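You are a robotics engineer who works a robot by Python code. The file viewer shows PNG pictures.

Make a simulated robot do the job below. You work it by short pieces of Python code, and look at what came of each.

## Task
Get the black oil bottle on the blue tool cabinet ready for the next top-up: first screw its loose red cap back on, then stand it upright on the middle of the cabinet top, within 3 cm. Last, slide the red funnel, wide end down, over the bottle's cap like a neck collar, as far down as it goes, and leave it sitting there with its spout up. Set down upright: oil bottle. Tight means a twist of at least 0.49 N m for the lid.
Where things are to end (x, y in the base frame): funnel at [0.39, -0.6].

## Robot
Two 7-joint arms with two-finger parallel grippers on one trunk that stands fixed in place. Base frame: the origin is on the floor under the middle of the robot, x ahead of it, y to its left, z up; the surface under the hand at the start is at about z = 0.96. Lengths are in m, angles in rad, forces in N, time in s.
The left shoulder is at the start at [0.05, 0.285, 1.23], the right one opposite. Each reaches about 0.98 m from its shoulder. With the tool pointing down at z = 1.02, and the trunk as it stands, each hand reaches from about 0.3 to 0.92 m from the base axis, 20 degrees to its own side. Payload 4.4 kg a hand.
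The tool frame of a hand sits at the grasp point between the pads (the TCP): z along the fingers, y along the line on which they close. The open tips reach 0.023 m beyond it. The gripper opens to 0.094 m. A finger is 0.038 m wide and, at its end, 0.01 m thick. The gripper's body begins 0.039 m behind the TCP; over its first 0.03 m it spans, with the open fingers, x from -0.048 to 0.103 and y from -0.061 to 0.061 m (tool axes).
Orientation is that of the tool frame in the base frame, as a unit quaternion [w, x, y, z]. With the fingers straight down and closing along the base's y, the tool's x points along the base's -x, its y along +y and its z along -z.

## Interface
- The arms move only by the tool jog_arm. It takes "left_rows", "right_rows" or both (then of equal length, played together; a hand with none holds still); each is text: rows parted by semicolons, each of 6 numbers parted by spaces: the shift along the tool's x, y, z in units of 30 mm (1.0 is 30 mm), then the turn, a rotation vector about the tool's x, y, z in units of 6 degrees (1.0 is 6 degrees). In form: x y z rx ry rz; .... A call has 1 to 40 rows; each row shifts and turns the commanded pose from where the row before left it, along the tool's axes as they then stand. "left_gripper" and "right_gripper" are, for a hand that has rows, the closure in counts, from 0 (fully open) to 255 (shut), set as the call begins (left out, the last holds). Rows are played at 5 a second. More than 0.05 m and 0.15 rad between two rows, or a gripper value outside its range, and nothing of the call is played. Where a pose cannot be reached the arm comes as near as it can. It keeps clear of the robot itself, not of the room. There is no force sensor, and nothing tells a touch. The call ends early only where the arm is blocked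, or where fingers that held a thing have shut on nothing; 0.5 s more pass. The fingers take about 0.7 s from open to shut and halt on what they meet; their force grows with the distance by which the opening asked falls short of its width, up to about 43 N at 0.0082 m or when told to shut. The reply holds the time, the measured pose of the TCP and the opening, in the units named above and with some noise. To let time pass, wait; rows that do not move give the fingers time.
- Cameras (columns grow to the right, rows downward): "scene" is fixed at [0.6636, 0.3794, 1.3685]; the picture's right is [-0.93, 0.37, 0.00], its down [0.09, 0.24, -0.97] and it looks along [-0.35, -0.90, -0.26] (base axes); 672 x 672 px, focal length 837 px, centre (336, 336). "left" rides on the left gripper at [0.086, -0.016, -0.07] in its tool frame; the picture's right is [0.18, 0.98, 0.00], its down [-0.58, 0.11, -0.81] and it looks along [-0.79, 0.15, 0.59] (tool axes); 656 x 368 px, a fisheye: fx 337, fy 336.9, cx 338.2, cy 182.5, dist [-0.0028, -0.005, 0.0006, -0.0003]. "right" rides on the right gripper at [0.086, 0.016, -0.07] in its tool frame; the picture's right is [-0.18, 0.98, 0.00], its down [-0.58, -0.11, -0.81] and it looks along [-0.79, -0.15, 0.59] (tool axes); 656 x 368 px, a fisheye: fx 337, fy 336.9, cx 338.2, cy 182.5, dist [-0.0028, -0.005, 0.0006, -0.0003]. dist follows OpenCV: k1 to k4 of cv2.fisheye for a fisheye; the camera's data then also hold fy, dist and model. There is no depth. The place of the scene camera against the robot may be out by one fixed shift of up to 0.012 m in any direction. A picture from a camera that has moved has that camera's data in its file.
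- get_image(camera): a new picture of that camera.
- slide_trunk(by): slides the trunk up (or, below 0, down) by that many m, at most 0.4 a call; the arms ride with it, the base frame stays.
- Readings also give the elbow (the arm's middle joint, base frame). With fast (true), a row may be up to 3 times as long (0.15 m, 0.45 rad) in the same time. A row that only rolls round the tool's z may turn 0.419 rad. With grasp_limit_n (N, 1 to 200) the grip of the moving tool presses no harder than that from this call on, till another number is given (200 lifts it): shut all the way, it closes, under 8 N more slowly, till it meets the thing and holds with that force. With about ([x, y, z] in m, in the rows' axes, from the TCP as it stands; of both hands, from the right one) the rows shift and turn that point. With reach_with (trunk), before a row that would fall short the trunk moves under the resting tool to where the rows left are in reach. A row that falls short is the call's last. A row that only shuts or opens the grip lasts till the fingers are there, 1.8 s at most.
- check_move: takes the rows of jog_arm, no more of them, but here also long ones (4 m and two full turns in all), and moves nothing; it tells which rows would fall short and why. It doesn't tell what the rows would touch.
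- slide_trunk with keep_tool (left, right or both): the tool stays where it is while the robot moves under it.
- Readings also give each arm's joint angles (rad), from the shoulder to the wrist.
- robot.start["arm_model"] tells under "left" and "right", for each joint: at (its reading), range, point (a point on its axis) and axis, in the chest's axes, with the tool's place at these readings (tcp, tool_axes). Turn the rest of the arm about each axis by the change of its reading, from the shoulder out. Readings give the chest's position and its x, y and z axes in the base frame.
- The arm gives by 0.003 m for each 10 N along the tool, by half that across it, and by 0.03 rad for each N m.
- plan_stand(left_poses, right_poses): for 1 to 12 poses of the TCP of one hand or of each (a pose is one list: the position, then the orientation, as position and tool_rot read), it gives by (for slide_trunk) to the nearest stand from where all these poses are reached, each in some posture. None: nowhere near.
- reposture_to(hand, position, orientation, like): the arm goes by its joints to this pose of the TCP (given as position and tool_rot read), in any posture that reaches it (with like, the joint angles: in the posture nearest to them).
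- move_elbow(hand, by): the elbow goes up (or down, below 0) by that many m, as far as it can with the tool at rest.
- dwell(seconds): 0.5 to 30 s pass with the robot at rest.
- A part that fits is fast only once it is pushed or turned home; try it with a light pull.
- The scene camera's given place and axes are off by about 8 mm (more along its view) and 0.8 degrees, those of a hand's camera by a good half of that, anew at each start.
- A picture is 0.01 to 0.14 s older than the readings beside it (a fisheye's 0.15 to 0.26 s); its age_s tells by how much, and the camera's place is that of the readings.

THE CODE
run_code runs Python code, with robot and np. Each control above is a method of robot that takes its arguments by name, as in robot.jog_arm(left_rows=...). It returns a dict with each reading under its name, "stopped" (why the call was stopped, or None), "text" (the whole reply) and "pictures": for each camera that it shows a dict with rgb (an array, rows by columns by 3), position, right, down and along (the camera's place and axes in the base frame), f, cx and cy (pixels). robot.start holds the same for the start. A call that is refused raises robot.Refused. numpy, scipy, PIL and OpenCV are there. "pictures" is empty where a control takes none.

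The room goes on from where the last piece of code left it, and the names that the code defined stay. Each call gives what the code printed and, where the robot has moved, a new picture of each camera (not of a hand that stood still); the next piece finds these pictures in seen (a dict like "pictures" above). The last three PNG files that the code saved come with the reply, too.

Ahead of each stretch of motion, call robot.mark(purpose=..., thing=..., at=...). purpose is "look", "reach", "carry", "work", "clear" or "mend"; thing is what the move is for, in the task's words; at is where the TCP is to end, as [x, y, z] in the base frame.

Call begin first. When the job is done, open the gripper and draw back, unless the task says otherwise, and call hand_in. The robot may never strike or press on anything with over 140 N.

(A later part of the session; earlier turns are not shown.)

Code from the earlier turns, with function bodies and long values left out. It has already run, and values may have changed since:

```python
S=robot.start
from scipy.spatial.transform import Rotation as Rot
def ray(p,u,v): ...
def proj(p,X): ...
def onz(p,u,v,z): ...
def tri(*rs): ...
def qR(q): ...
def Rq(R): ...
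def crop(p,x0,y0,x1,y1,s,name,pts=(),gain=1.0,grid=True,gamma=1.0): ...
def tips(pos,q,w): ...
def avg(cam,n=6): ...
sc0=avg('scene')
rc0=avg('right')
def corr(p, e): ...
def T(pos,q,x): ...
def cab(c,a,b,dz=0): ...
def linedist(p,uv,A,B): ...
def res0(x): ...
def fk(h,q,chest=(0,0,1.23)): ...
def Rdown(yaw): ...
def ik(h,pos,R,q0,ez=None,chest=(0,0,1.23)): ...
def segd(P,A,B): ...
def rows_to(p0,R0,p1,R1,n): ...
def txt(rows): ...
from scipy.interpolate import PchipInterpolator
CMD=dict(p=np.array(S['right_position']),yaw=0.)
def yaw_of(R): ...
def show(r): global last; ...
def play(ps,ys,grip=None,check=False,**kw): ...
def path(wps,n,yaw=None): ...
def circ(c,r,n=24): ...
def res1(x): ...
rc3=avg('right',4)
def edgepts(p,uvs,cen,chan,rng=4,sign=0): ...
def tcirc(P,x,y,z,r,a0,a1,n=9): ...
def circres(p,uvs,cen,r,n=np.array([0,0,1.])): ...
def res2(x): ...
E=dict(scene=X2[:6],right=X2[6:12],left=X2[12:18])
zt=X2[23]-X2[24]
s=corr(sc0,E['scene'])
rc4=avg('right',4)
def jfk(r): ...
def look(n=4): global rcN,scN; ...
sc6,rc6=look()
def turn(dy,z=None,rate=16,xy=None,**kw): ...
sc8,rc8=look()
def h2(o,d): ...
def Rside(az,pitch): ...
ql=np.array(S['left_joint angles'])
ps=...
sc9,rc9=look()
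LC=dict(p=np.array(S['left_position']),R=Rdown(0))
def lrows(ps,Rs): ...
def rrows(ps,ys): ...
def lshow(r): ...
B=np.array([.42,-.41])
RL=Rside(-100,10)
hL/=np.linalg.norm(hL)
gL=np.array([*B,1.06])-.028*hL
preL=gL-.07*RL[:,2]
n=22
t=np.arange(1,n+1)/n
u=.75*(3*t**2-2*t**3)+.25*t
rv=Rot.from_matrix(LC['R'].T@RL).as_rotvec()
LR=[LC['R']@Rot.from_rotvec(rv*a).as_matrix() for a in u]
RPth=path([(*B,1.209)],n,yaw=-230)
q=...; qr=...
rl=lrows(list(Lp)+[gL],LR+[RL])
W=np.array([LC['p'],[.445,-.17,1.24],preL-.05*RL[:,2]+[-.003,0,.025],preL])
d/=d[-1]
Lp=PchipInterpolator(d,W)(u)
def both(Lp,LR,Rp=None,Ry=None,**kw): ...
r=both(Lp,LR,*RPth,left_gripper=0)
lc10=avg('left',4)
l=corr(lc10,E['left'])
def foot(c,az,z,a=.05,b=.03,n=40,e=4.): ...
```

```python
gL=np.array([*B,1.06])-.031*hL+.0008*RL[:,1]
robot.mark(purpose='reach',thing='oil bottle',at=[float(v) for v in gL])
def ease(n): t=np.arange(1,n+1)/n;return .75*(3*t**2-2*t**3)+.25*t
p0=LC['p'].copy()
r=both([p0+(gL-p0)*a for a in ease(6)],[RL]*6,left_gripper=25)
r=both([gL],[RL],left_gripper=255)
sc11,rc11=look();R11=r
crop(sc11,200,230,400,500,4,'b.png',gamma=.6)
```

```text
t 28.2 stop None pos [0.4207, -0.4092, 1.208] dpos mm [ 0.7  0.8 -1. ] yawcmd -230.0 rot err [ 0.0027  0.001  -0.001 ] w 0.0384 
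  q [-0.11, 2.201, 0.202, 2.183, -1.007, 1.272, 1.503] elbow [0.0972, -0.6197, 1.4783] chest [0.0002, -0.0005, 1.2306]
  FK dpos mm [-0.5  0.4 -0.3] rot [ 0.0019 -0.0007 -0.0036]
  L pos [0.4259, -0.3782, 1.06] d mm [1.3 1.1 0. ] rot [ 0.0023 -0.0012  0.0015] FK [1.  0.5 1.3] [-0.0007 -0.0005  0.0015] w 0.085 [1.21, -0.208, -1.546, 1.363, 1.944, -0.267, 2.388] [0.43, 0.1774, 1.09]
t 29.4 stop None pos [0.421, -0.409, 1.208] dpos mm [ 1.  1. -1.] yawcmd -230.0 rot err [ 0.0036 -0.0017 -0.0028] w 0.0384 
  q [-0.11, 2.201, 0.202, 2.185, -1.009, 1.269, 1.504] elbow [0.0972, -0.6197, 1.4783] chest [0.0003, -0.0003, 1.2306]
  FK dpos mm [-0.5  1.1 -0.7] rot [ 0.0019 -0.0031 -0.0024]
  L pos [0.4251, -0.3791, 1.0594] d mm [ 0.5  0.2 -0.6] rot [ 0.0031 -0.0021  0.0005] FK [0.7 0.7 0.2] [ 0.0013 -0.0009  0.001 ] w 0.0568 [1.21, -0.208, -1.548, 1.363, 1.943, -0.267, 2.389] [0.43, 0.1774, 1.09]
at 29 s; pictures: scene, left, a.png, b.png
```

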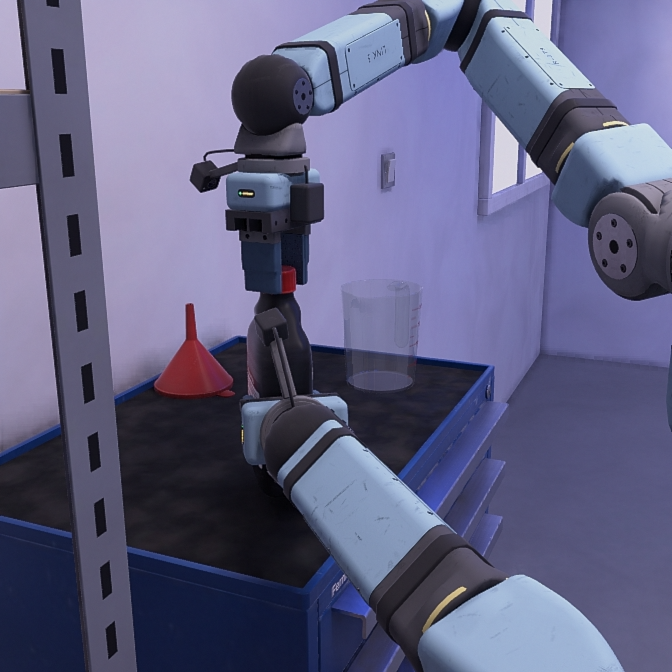

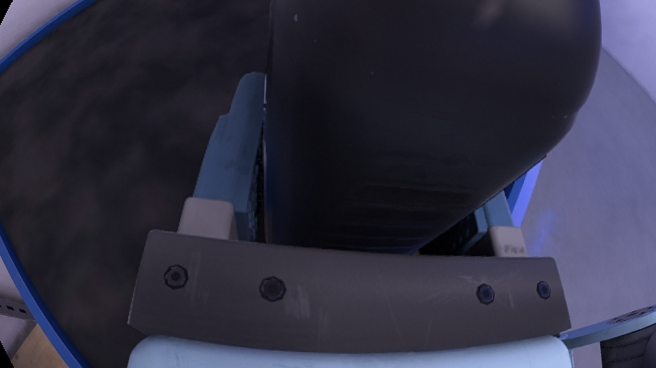

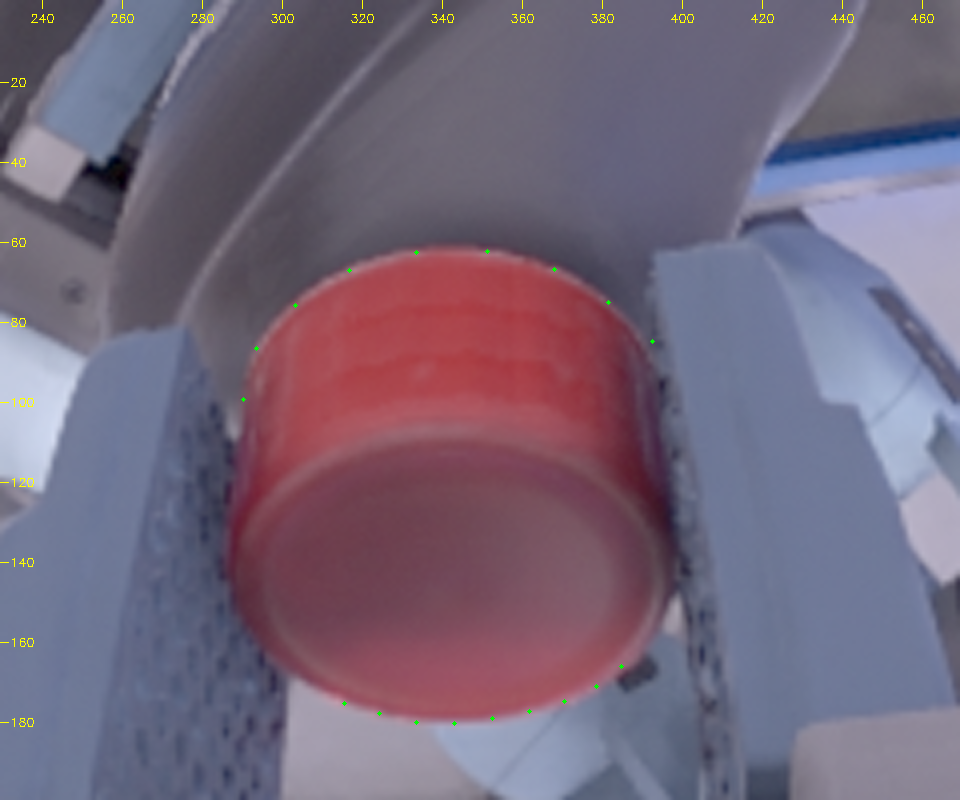

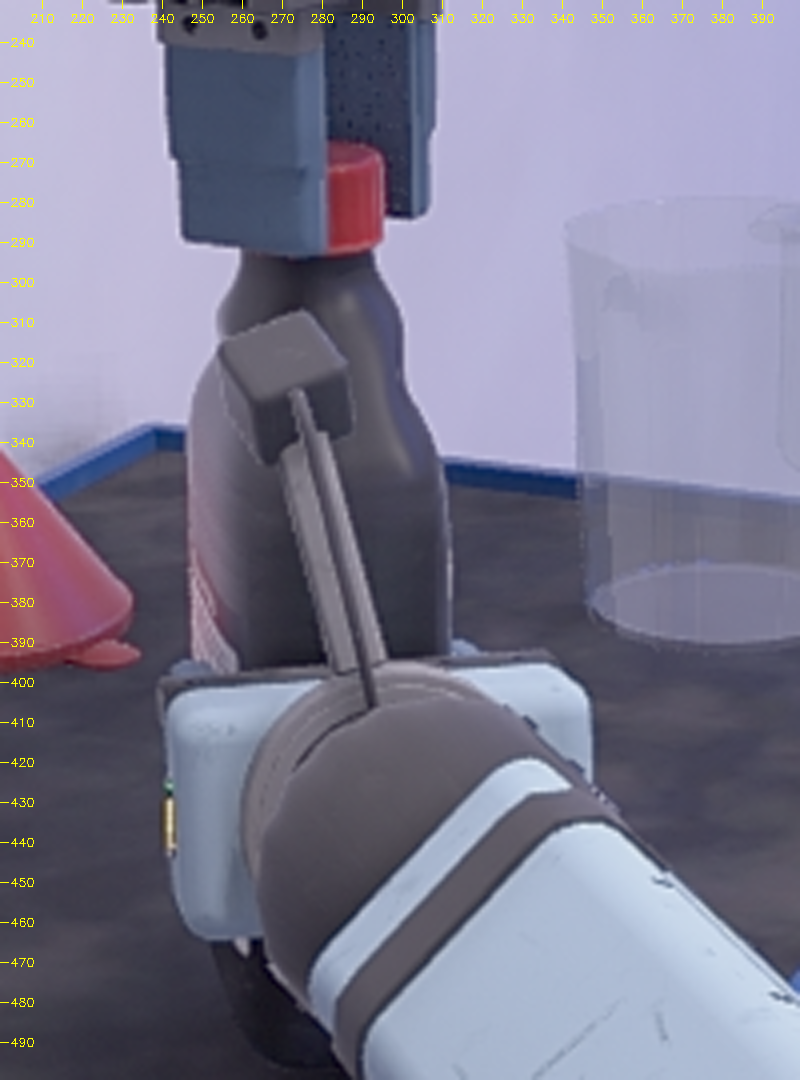

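```python
robot.mark(purpose='work',thing='red cap',at=[.42,-.41,1.209])
def lag(r):
    _,R,_=fk('right',r['right_joint angles'])
    return .5*(Rot.from_matrix(R@Rdown(CMD['yaw']).T).as_rotvec()[2]+Rot.from_matrix(qR(r['right_tool_rot'])@Rdown(CMD['yaw']).T).as_rotvec()[2])
lag0=lag(R11)
for i,dy in enumerate((12,9,9)):
    y=CMD['yaw'];r=play([CMD['p']]*3,[y-dy/3,y-2*dy/3,y-dy]);jfk(r);lshow(r)
    print('   twist about',round((lag(r)-lag0)/.03,2))
    if r['stopped'] or lag(r)-lag0>.024: break
sc12,rc12=look();R12=r
crop(sc12,200,230,400,500,4,'b.png',gamma=.6)
```

```text
t 30.7 stop None pos [0.4185, -0.409, 1.2084] dpos mm [-1.5  1.  -0.6] yawcmd -242.0 rot err [0.001  0.0017 0.017 ] w 0.0384 
  q [-0.098, 2.238, 0.173, 2.185, -0.981, 1.243, 1.672] elbow [0.0938, -0.6137, 1.4912] chest [0.0002, -0.0005, 1.2305]
  FK dpos mm [-1.6  1.  -0.2] rot [0.     0.0022 0.0168]
  L pos [0.4244, -0.3785, 1.0603] d mm [-0.2  0.8  0.3] rot [ 0.0029  0.0029 -0.0223] FK [-0.2  1.5  0.5] [ 0.0021  0.0034 -0.0231] w 0.0565 [1.185, -0.209, -1.518, 1.356, 1.958, -0.314, 2.346] [0.4275, 0.1794, 1.0776]
   twist about 0.65
t 31.6 stop None pos [0.4187, -0.4093, 1.2085] dpos mm [-1.3  0.7 -0.5] yawcmd -251.0 rot err [0.0035 0.0049 0.0238] w 0.0384 
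  q [-0.089, 2.267, 0.148, 2.183, -0.958, 1.216, 1.801] elbow [0.0939, -0.606, 1.5006] chest [0.0003, -0.0005, 1.2306]
  FK dpos mm [-1.   0.4  0.3] rot [0.0029 0.0012 0.0226]
  L pos [0.4245, -0.3784, 1.0605] d mm [-0.1  0.9  0.5] rot [ 0.0023  0.0067 -0.0311] FK [0.9 1.9 1.3] [ 0.0036  0.0031 -0.0281] w 0.0565 [1.182, -0.209, -1.511, 1.353, 1.962, -0.326, 2.337] [0.4272, 0.1782, 1.0753]
   twist about 0.86
at 32 s; pictures: scene, right, a.png, b.png
```

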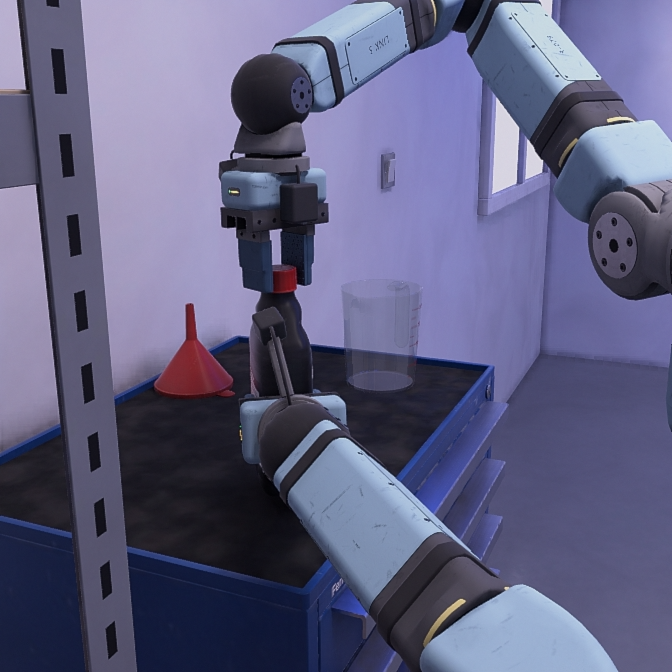

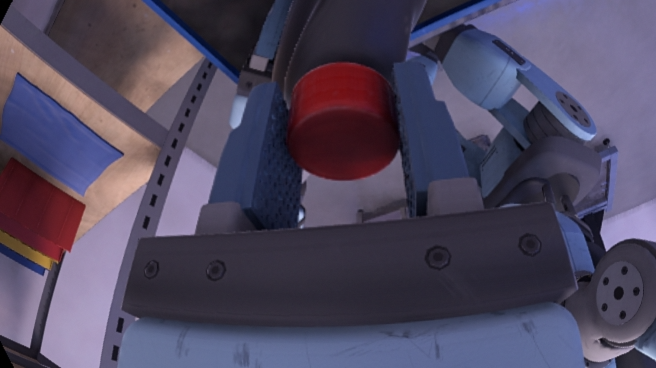

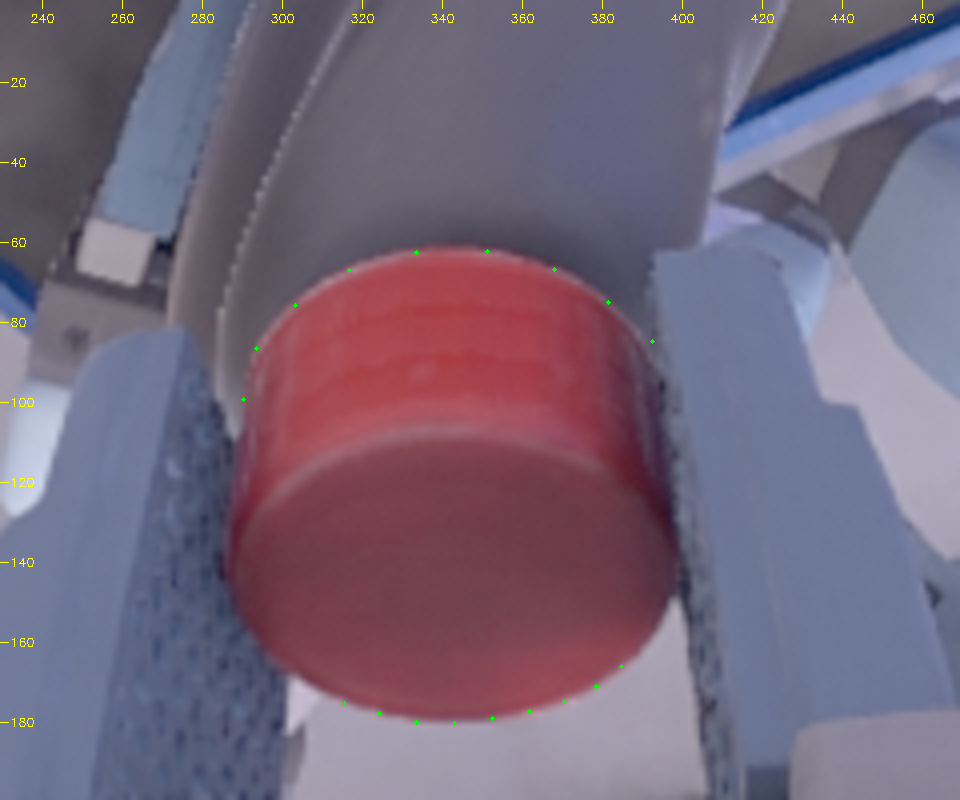

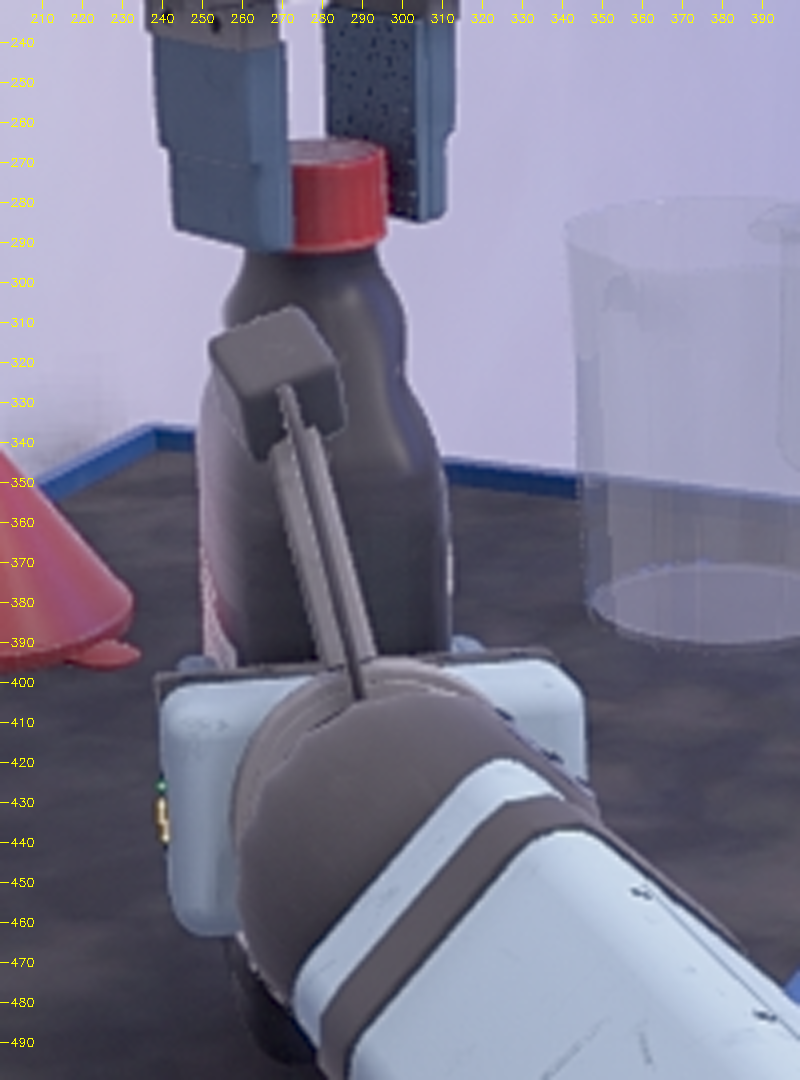

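```python
back=gL-.13*RL[:,2]+[-.01,0,.0]
robot.mark(purpose='clear',thing='oil bottle',at=[float(v) for v in back])
r=both([gL],[RL],left_gripper=0)
assert r['left_gripper_width']>.085
robot.mark(purpose='carry',thing='oil bottle',at=[.39,-.6,1.189])
n=14
Rp,Ry=path([(.394,-.575,1.209),(.39,-.6,1.196)],11,yaw=-280)
Rp=list(Rp)+[(.39,-.6,z) for z in(1.1925,1.190,1.188)];Ry=list(Ry)+[-280]*3
# keep the bottle's heading till it is out of the left fingers
for i in range(11):
    a=np.clip((-.41-Rp[i][1]-.02)/.17,0,1);Ry[i]=-251-29*(3*a*a-2*a**3)
Lp=[gL+(back-gL)*a for a in list(ease(7))+[1]*7]
print(np.array(Rp),Ry)
r=both(Lp,[RL]*n,Rp,Ry)
sc13,rc13=look();R13=r
crop(sc13,170,200,350,480,4,'b.png',[proj(s,X) for X in foot((.39,-.6),49,zt,a=.055)],gamma=.5)
print('wall',onz(s,497,402,0),onz(s,541,353,0))
```

```text
t 32.7 stop None pos [0.4187, -0.4097, 1.2081] dpos mm [-1.3  0.3 -0.9] yawcmd -251.0 rot err [-0.0007 -0.0044 -0.0034] w 0.0384 
  q [-0.086, 2.272, 0.143, 2.185, -0.96, 1.21, 1.826] elbow [0.0947, -0.6044, 1.5003] chest [0.0001, -0.0004, 1.2306]
  FK dpos mm [-1.3  0.1  0.2] rot [-0.0007 -0.0027 -0.003 ]
  L pos [0.4251, -0.3796, 1.0612] d mm [ 0.5 -0.3  1.2] rot [ 0.003  -0.0036 -0.0056] FK [ 0.9  0.9 -0. ] [ 0.0027 -0.0027 -0.0029] w 0.0939 [1.206, -0.208, -1.543, 1.361, 1.944, -0.276, 2.381] [0.4296, 0.1787, 1.0861]
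[[ 0.4187 -0.4185  1.209 ]
 [ 0.4164 -0.4331  1.209 ]
 [ 0.4134 -0.4523  1.209 ]
 [ 0.4099 -0.4744  1.209 ]
 [ 0.4062 -0.4979  1.209 ]
 [ 0.4025 -0.5215  1.209 ]
 [ 0.3989 -0.544   1.209 ]
 [ 0.3957 -0.5643  1.209 ]
 [ 0.393  -0.5811  1.2078]
 [ 0.3911 -0.5932  1.2006]
 [ 0.39   -0.6     1.196 ]
 [ 0.39   -0.6     1.1925]
 [ 0.39   -0.6     1.19  ]
 [ 0.39   -0.6     1.188 ]] [np.float64(-251.0), np.float64(-251.0287096088487), np.float64(-252.36500239693936), np.float64(-255.89989608464887), np.float64(-261.1900077291317), np.float64(-267.171808246654), np.float64(-272.6414605669737), np.float64(-276.69806359369227), np.float64(-279.00859903549633), np.float64(-279.8654504219439), np.float64(-280.0), -280, -280, -280]
t 36.6 stop None pos [0.3889, -0.5991, 1.1902] dpos mm [-1.1  0.9  2.2] yawcmd -280 rot err [-0.0015 -0.0013  0.0004] w 0.0384 
  q [0.265, 2.187, -0.415, 1.998, -1.049, 1.264, 1.878] elbow [0.0056, -0.6319, 1.4625] chest [0.0001, -0.0008, 1.2312]
  FK dpos mm [-0.9  0.4  2.5] rot [-0.0001 -0.      0.    ]
  L pos [0.4358, -0.2525, 1.0826] d mm [-1.   0.8  0. ] rot [ 0.003  -0.0036 -0.0056] FK [-0.7 -0.7  0.4] [ 0.0013 -0.0035 -0.0038] w 0.0939 [1.278, 0.093, -1.559, 1.686, 1.963, -0.251, 2.442] [0.452, 0.3059, 1.1107]
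wall [-1.368  -2.7703  0.    ] [-2.012  -3.3502  0.    ]
at 37 s; pictures: scene, right, left, a.png, b.png
```

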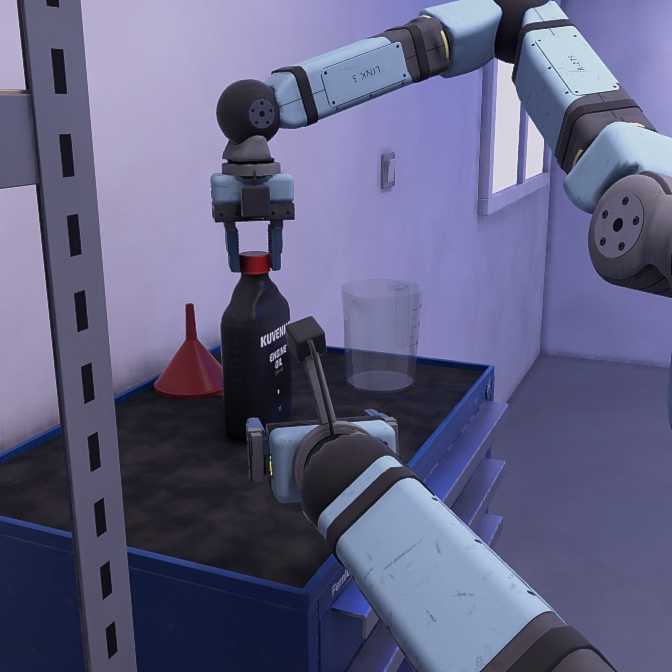

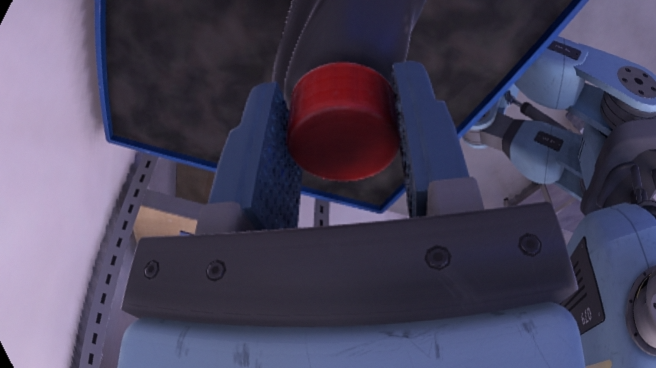

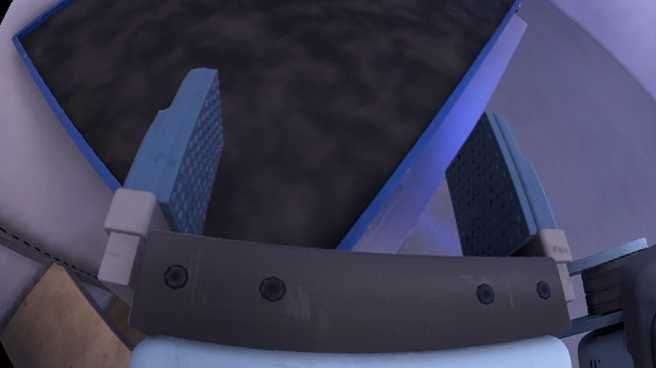

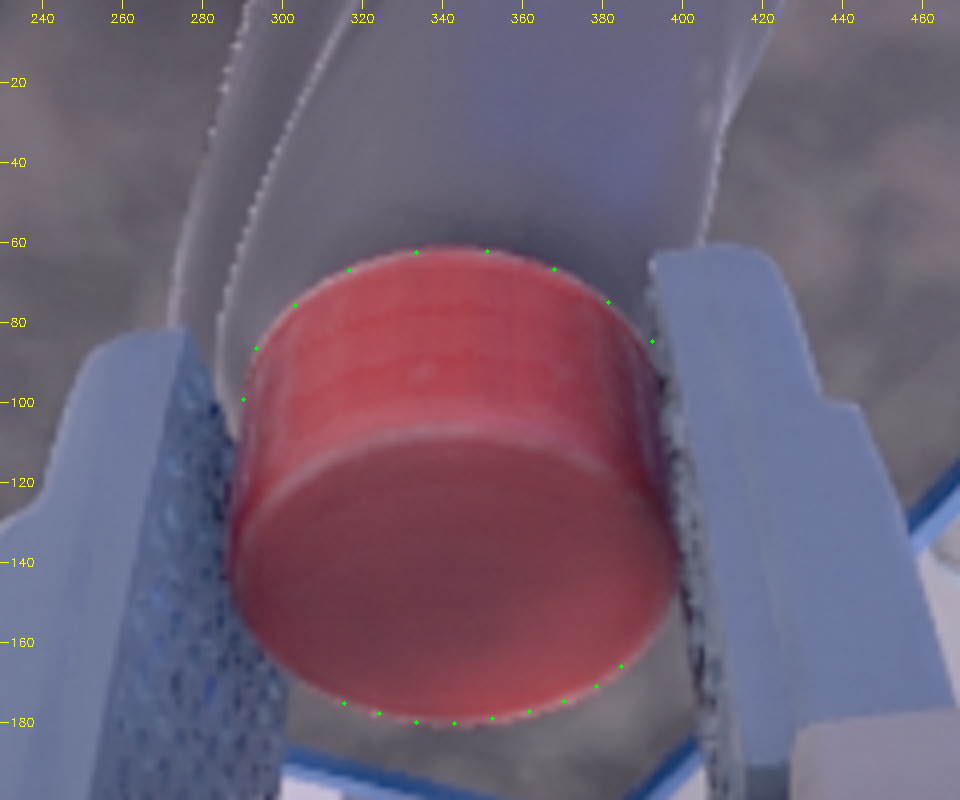

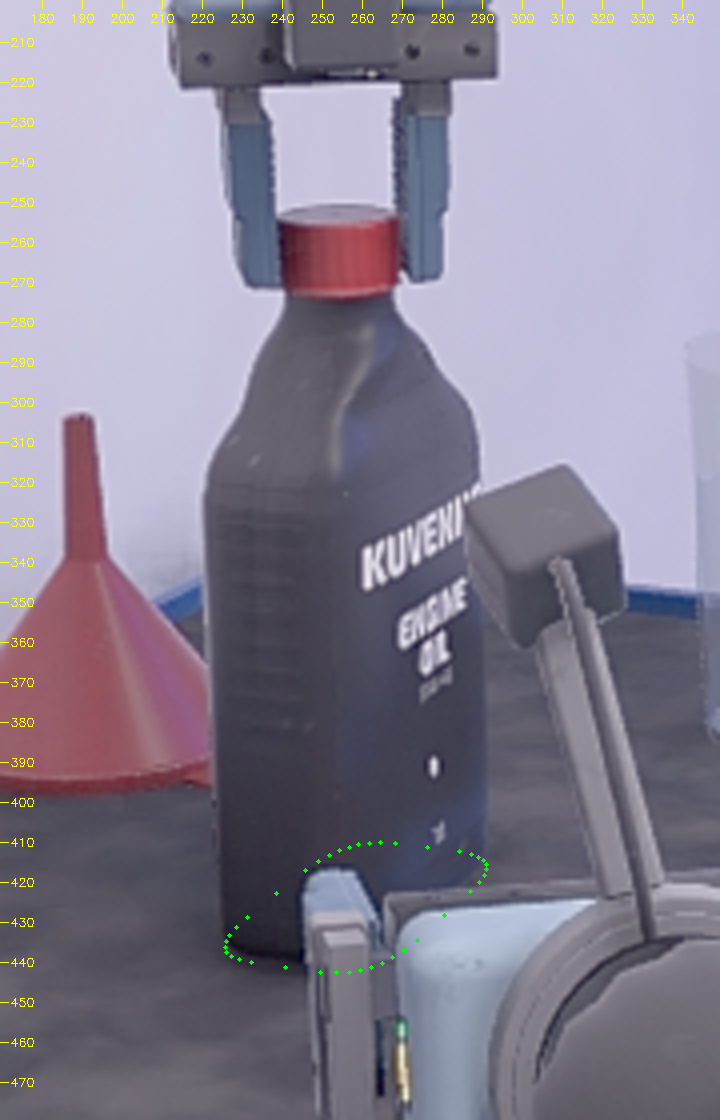

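```python
c6=corr(rc6,E['right']);c4=corr(rc4,E['right']);c3=corr(rc3,E['right']);c0=corr(rc0,E['right'])
for uv in[(2,206),(60,224),(130,246)]:
    X=onz(c6,*uv,0);print('wall',X,X[0]-X[1])
tip,e=tri(ray(s,189.2,303.8),ray(c0,111,70.8),ray(c3,191,141.7),ray(c4,180.6,178),ray(c6,521.5,178));print('tip',tip,e)
fc=tip[:2]
pts=circ([*fc,zt],.056)+circ([*fc,1.033],.008,8)+circ(tip,.005,8)
crop(rc6,420,30,560,200,6,'a.png',[proj(c6,X) for X in pts],gamma=.6)
crop(sc0,140,290,250,410,8,'b.png',[proj(s,X) for X in pts],gamma=.6)
crop(rc6,0,150,200,300,5,'c.png',[proj(c6,(x,x-k,0)) for x in np.arange(-3,0,.1) for k in(1.33,1.4)],gamma=1.3)
qr=np.array(last['right_joint angles'])
for pos,y in[((*fc,1.15),-335),((*fc,1.07),-335),((*fc,1.25),-335),((.39,-.6,1.33),-325),((.39,-.6,1.24),-325)]:
    qr,e=ik('right',np.array(pos),Rdown(y),qr);pts=fk('right',qr)[2];print(qr.round(2),round(e,3),pts[3],segd(np.array([.39,-.6,1.186]),pts[3],pts[5]))
```

```text
wall [-4.2502 -1.1773  0.    ] -3.072844428424027
wall [-3.4314 -1.7936  0.    ] -1.6378071707992214
wall [-2.7768 -2.4368  0.    ] -0.33994211004851715
tip [ 0.4333 -0.7886  1.0844] [np.float64(0.002116880472049546), np.float64(0.0019210578348551634), np.float64(0.0010657217262835669), np.float64(0.001991610949364735), np.float64(0.0058127023616210425)]
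[-0.04  2.1  -0.42  1.46 -0.96  1.23  2.38] 0.0 [ 0.0772 -0.6518  1.4338] 0.2216985638961176
[-0.13  2.01 -0.42  1.48 -1.02  1.11  2.41] 0.0 [ 0.0901 -0.6678  1.3993] 0.18431346972988555
[ 0.    2.18 -0.35  1.38 -0.9   1.41  2.34] 0.0 [ 0.0682 -0.633   1.4653] 0.2858112918886669
[ 0.26  2.39 -0.28  1.83 -0.79  1.45  2.51] 0.0 [-0.0082 -0.5762  1.5277] 0.306000034753331
[ 0.23  2.32 -0.38  1.95 -0.89  1.27  2.56] 0.0 [ 0.0038 -0.597   1.508 ] 0.2160000717335992
at 37 s; pictures: a.png, b.png, c.png
```

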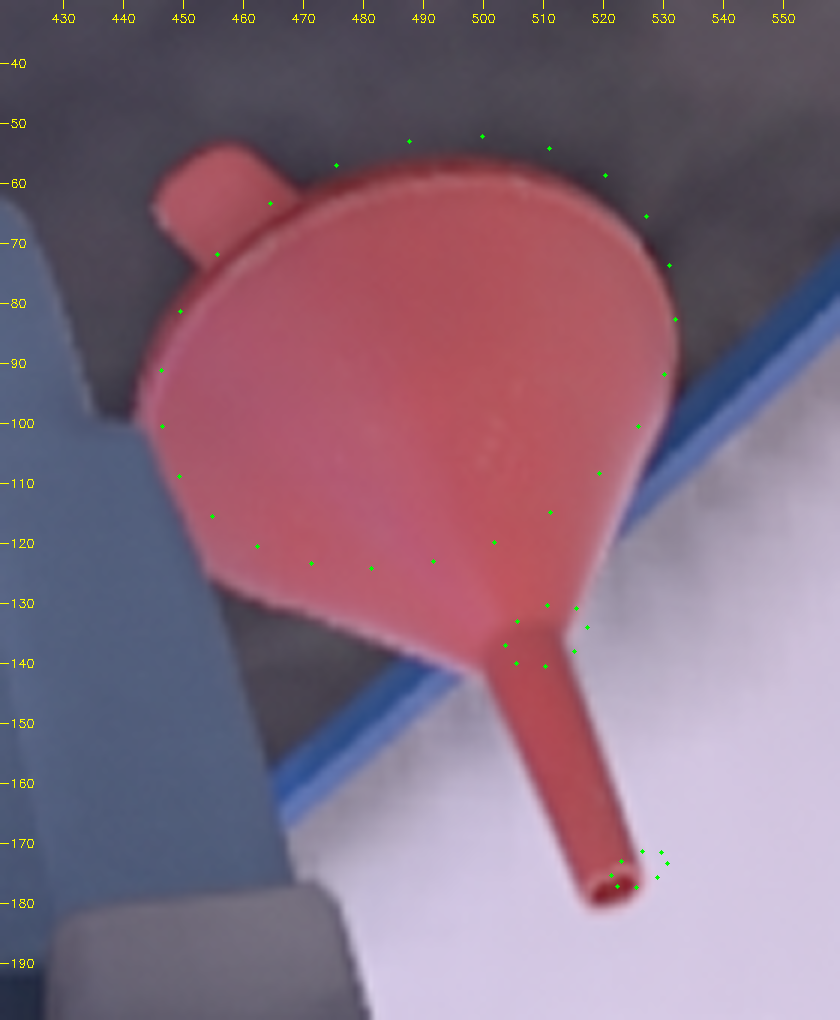

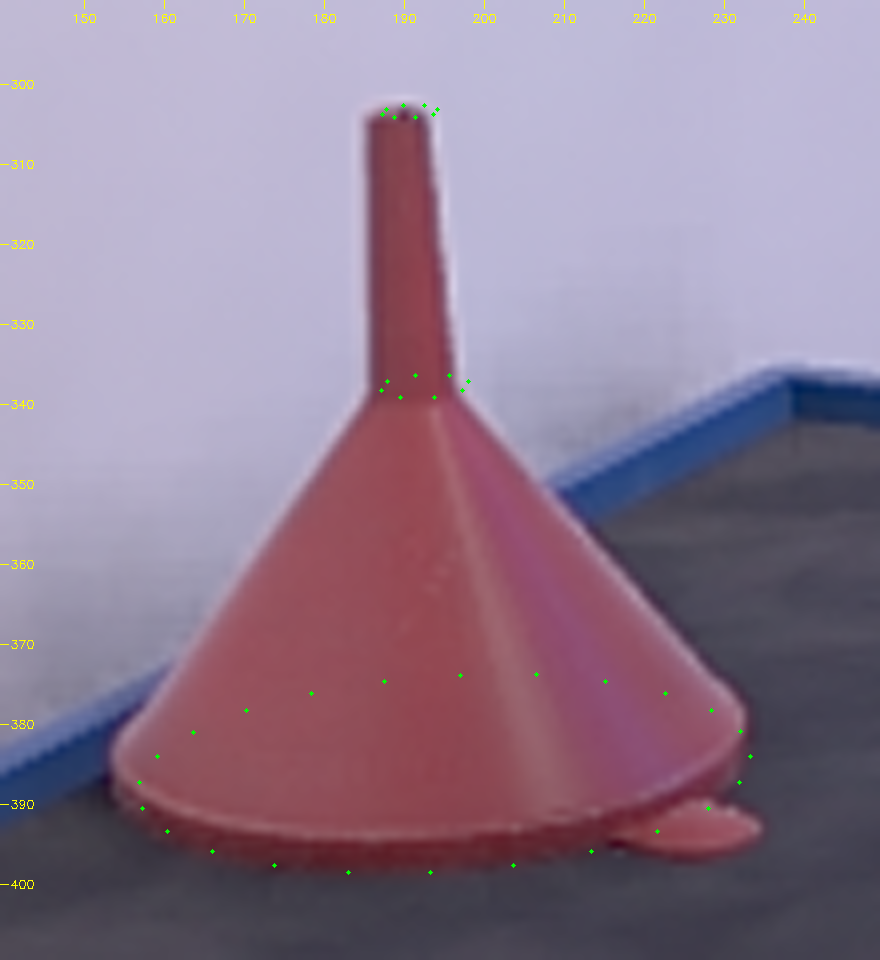

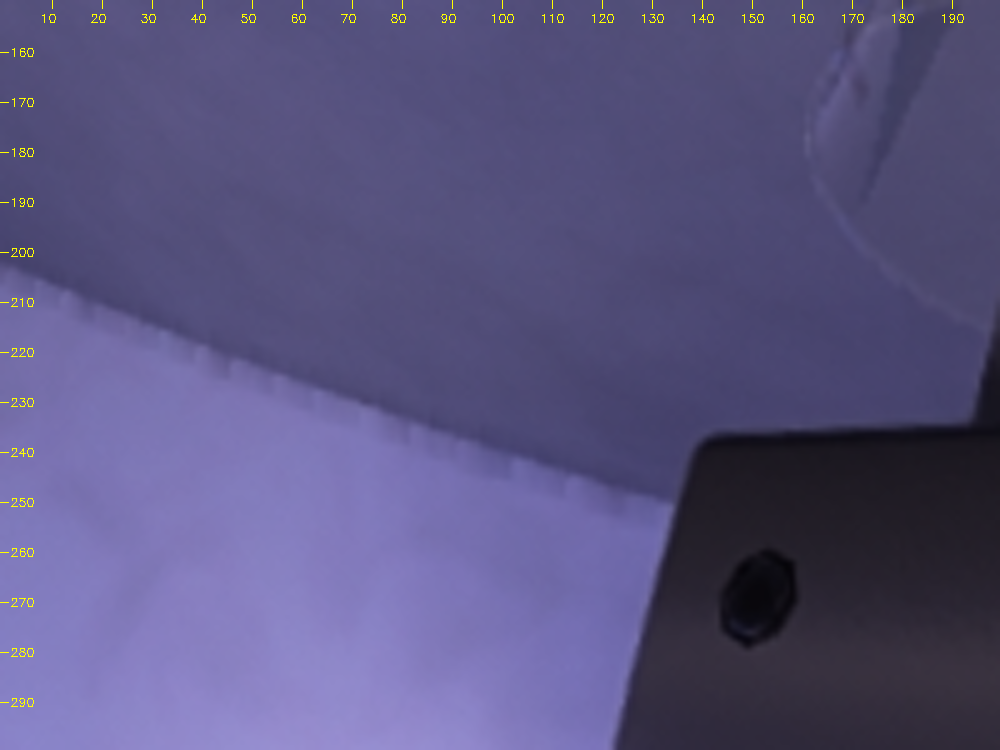

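```python
crop(sc0,480,330,570,420,10,'a.png',[proj(s,(x,x-k,0)) for x in np.arange(-2.1,-1.2,.1) for k in(1.31,1.37)],gamma=.8)
c13=corr(rc13,E['right'])
crop(rc13,40,130,220,368,4,'b.png',[proj(c13,(.9,.9-k,z)) for z in np.arange(.5,1.3,.1) for k in(1.31,1.37)],gamma=1)
crop(rc0,380,60,480,230,6,'c.png',[proj(c0,(.9,.9-k,z)) for z in np.arange(.5,1.3,.1) for k in(1.31,1.37)],gamma=1)
```

```text
at 37 s; pictures: a.png, b.png, c.png
```

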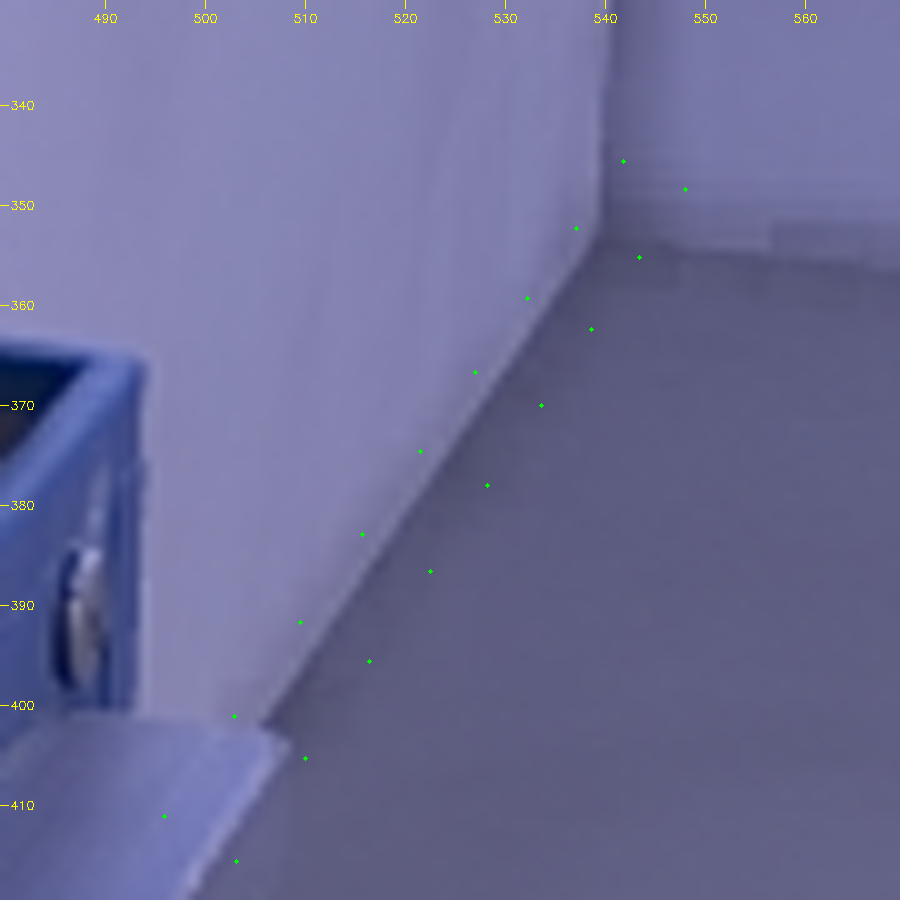

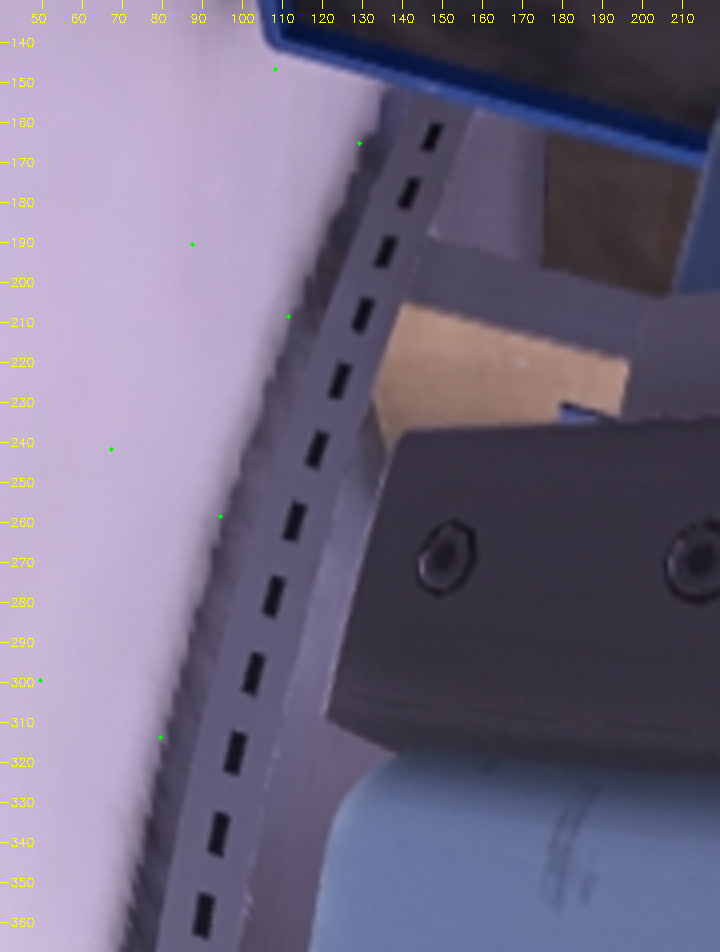

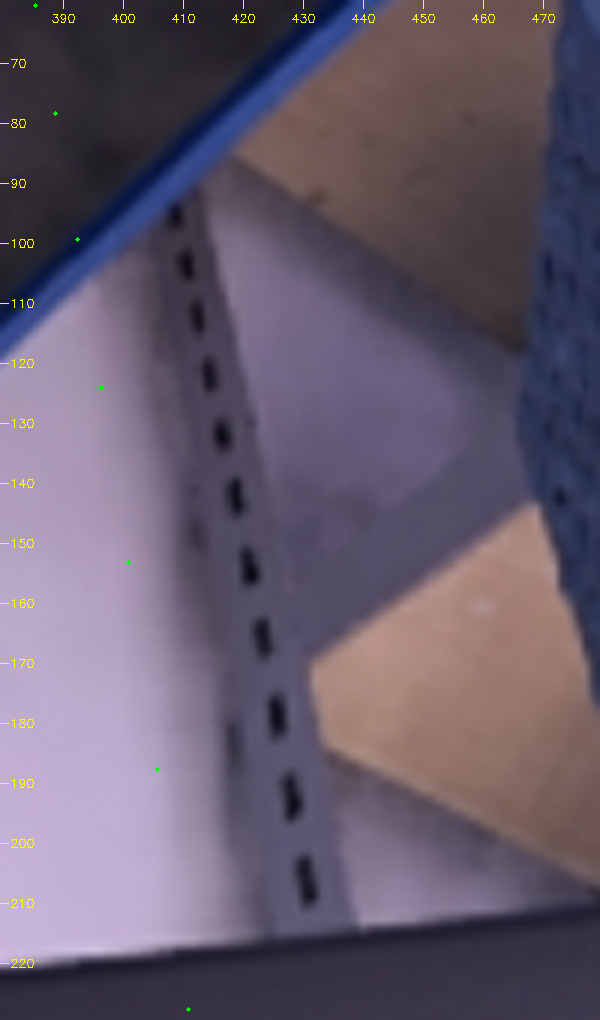

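```python
robot.mark(purpose='clear',thing='oil bottle',at=[.39,-.6,1.225])
r=play([CMD['p']],[CMD['yaw']],grip=100)
assert r['right_gripper_width']>.05
robot.mark(purpose='reach',thing='red funnel',at=[.435,-.791,1.064])
P=path([(.39,-.601,1.222),(.398,-.635,1.236),(.425,-.75,1.19),(.435,-.791,1.135)],13,yaw=-335)
print(P[0],np.diff(P[1]).min(),play(*P,check=True))
r=play(*P);jfk(r)
sc14,rc14=look();R14=r
c=corr(rc14,E['right']);tip=np.array([.435,-.791,1.084])
pts=circ([*tip[:2],zt],.056)+circ([*tip[:2],1.033],.008,8)+circ(tip,.005,8)
crop(rc14,230,0,470,200,5,'a.png',[proj(c,X) for X in pts],gamma=.6)
crop(sc14,130,200,310,450,5,'b.png',gamma=.6)
```

```text
t 37.8 stop None pos [0.3886, -0.5983, 1.1886] dpos mm [-1.4  1.7  0.6] yawcmd -280 rot err [-0.0015 -0.0013  0.0004] w 0.0573 
  q [0.264, 2.185, -0.419, 2.0, -1.052, 1.26, 1.88] elbow [0.0056, -0.6319, 1.4625] chest [-0.0, -0.0009, 1.2312]
[[ 0.39   -0.6001  1.1987]
 [ 0.39   -0.6005  1.2141]
 [ 0.3907 -0.6044  1.2266]
 [ 0.3966 -0.6292  1.2355]
 [ 0.4025 -0.654   1.2342]
 [ 0.4087 -0.6809  1.227 ]
 [ 0.4151 -0.708   1.2155]
 [ 0.4208 -0.7326  1.2018]
 [ 0.4256 -0.7524  1.1882]
 [ 0.4293 -0.7676  1.1725]
 [ 0.432  -0.7791  1.1563]
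 [ 0.434  -0.7868  1.143 ]
 [ 0.435  -0.791   1.135 ]] -5.807919890760104 every row is in reach
t 41.0 stop None pos [0.4359, -0.7906, 1.1354] dpos mm [0.9 0.4 0.4] yawcmd -335.0 rot err [0.002  0.0004 0.0032] w 0.0573 
  q [-0.075, 2.091, -0.421, 1.456, -0.949, 1.203, 2.374] elbow [0.0839, -0.6535, 1.4296] chest [-0.0001, -0.0008, 1.2316]
  FK dpos mm [-0.7  0.   0.1] rot [0.0035 0.0021 0.0012]
at 41 s; pictures: scene, right, a.png, b.png
```

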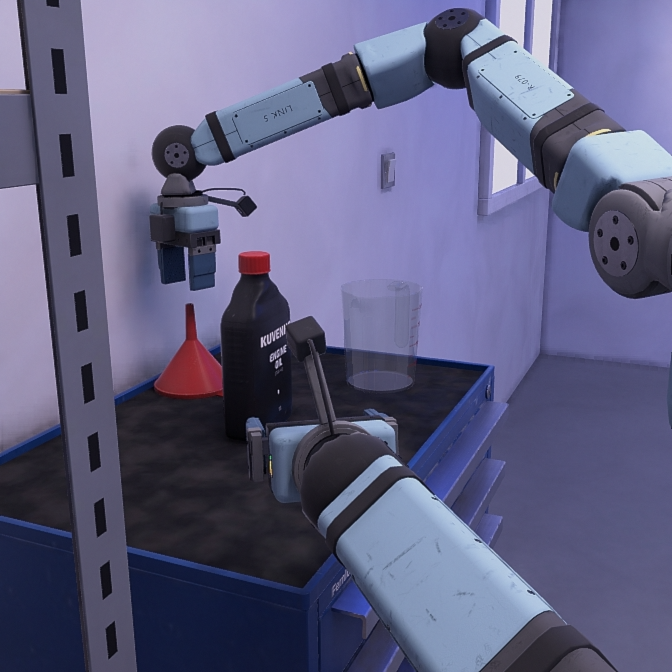

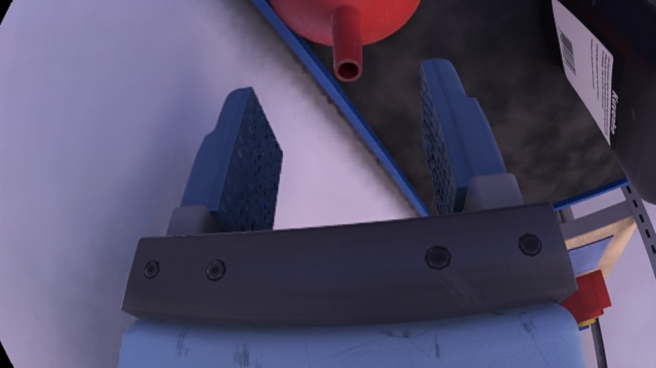

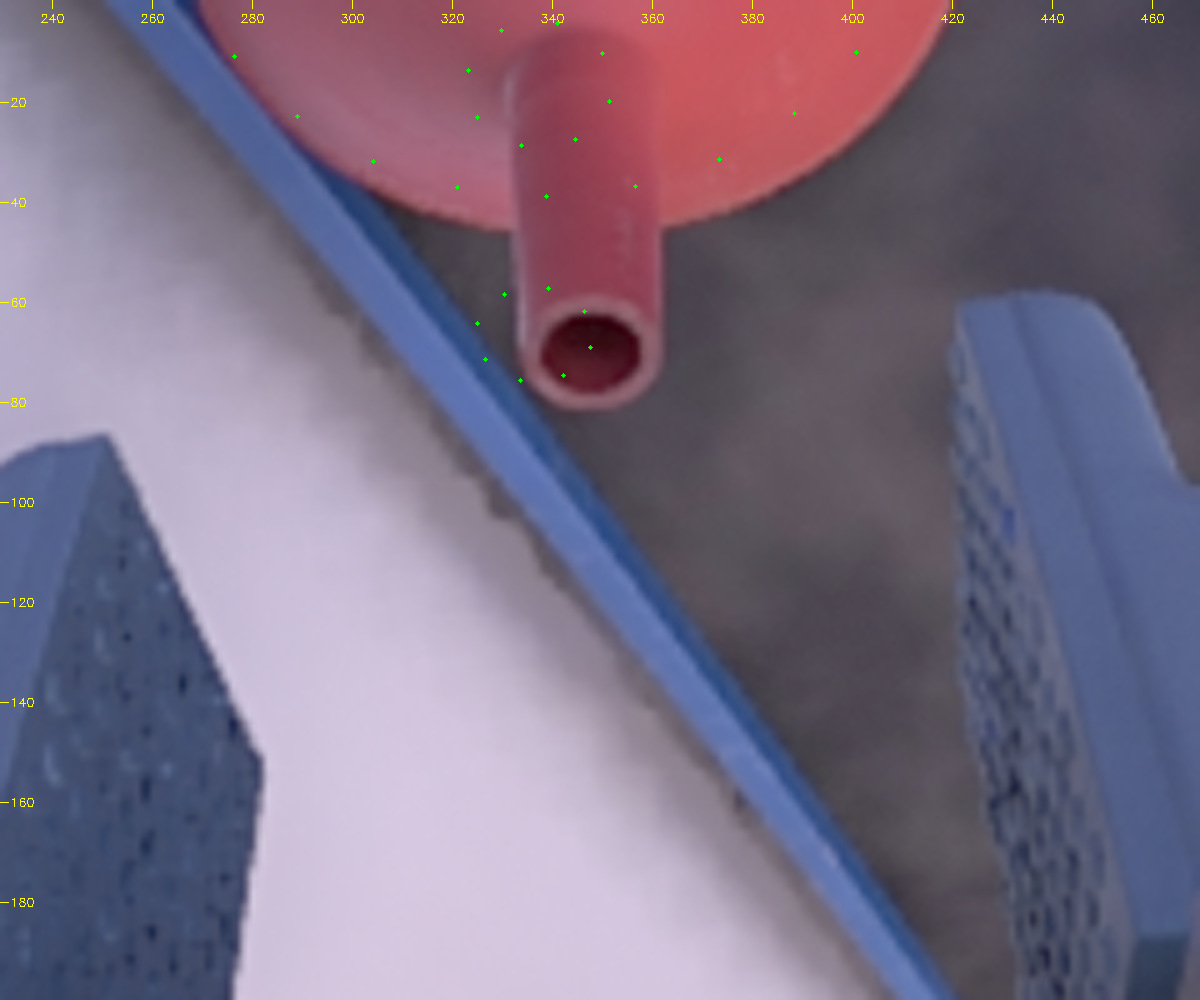

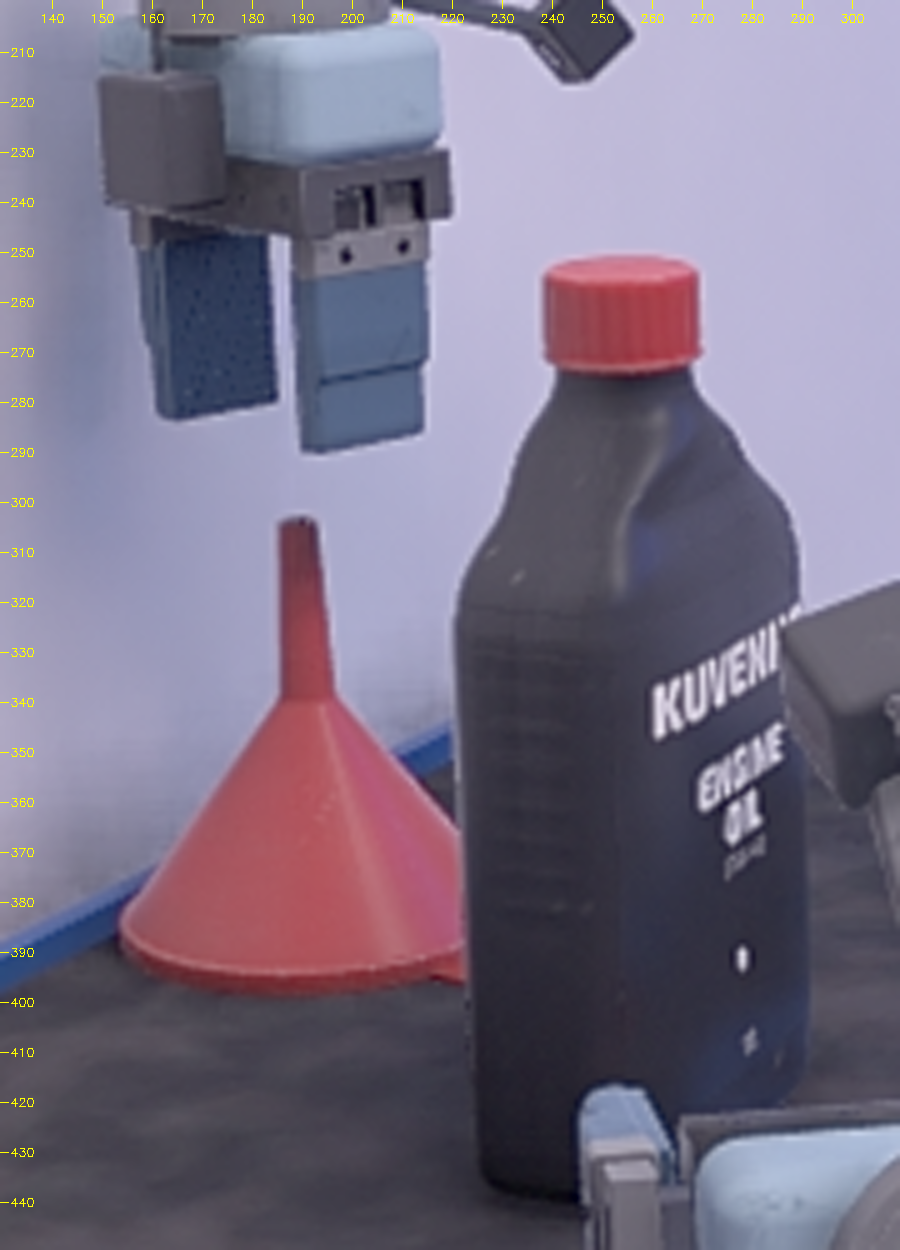

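```python
def handcam(p,pos,yaw):
    R=Rdown(yaw);q=dict(p)
    q['position']=np.array(pos)+R@[.0866,.0158,-.07];q['along']=R@[-.7927,-.149,.591];q['right']=R@[-.1847,.9828,0];q['down']=np.cross(q['along'],q['right'])
    return corr(q,E['right'])
t1=tri(ray(s,189.2,303.8),ray(c,347.7,70.2));t2=tri(ray(s,189.2,303.8),ray(handcam(rc14,CMD['p'],CMD['yaw']),347.7,70.2));print(t1,t2)
tip=(t1[0]+t2[0])/2
assert np.linalg.norm(tip-[.435,-.789,1.084])<.008
g=[float(tip[0]),float(tip[1]),1.065]
robot.mark(purpose='reach',thing='red funnel',at=g)
r=play(*path([(g[0],g[1],1.105),g],6),grip=160)
r=play([CMD['p']],[CMD['yaw']],grip=255,grasp_limit_n=15);jfk(r)
sc15,rc15=look();R15=r
c=handcam(rc15,CMD['p'],CMD['yaw'])
pts=circ([*tip[:2],zt],.056)+circ([*tip[:2],1.033],.008,8)+circ(tip,.006,8)
crop(rc15,200,0,480,240,4,'a.png',[proj(c,X) for X in pts],gamma=.6)
crop(sc15,130,200,310,450,5,'b.png',gamma=.6)
```

```text
(array([ 0.4357, -0.7859,  1.0846]), [np.float64(0.0003374566835205734), np.float64(0.0003374566835205345)]) (array([ 0.4357, -0.7882,  1.0843]), [np.float64(0.00020573450232294572), np.float64(0.0002057345023230059)])
t 42.5 stop None pos [0.4367, -0.7859, 1.0648] dpos mm [ 1.   1.1 -0.2] yawcmd -335.0 rot err [0.002  0.0004 0.0032] w 0.0354 
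  q [-0.161, 2.025, -0.415, 1.48, -1.0, 1.091, 2.407] elbow [0.0942, -0.6657, 1.4038] chest [0.0001, -0.0009, 1.2316]
t 44.3 stop None pos [0.4367, -0.7858, 1.0649] dpos mm [ 1.   1.2 -0.1] yawcmd -335.0 rot err [0.002  0.0004 0.0032] w 0.0174 
  q [-0.161, 2.025, -0.415, 1.48, -1.0, 1.089, 2.407] elbow [0.0942, -0.6657, 1.4038] chest [-0.0, -0.0009, 1.2316]
  FK dpos mm [-0.  -0.1  0.6] rot [ 0.0021 -0.001   0.0022]
at 44 s; pictures: scene, right, a.png, b.png
```

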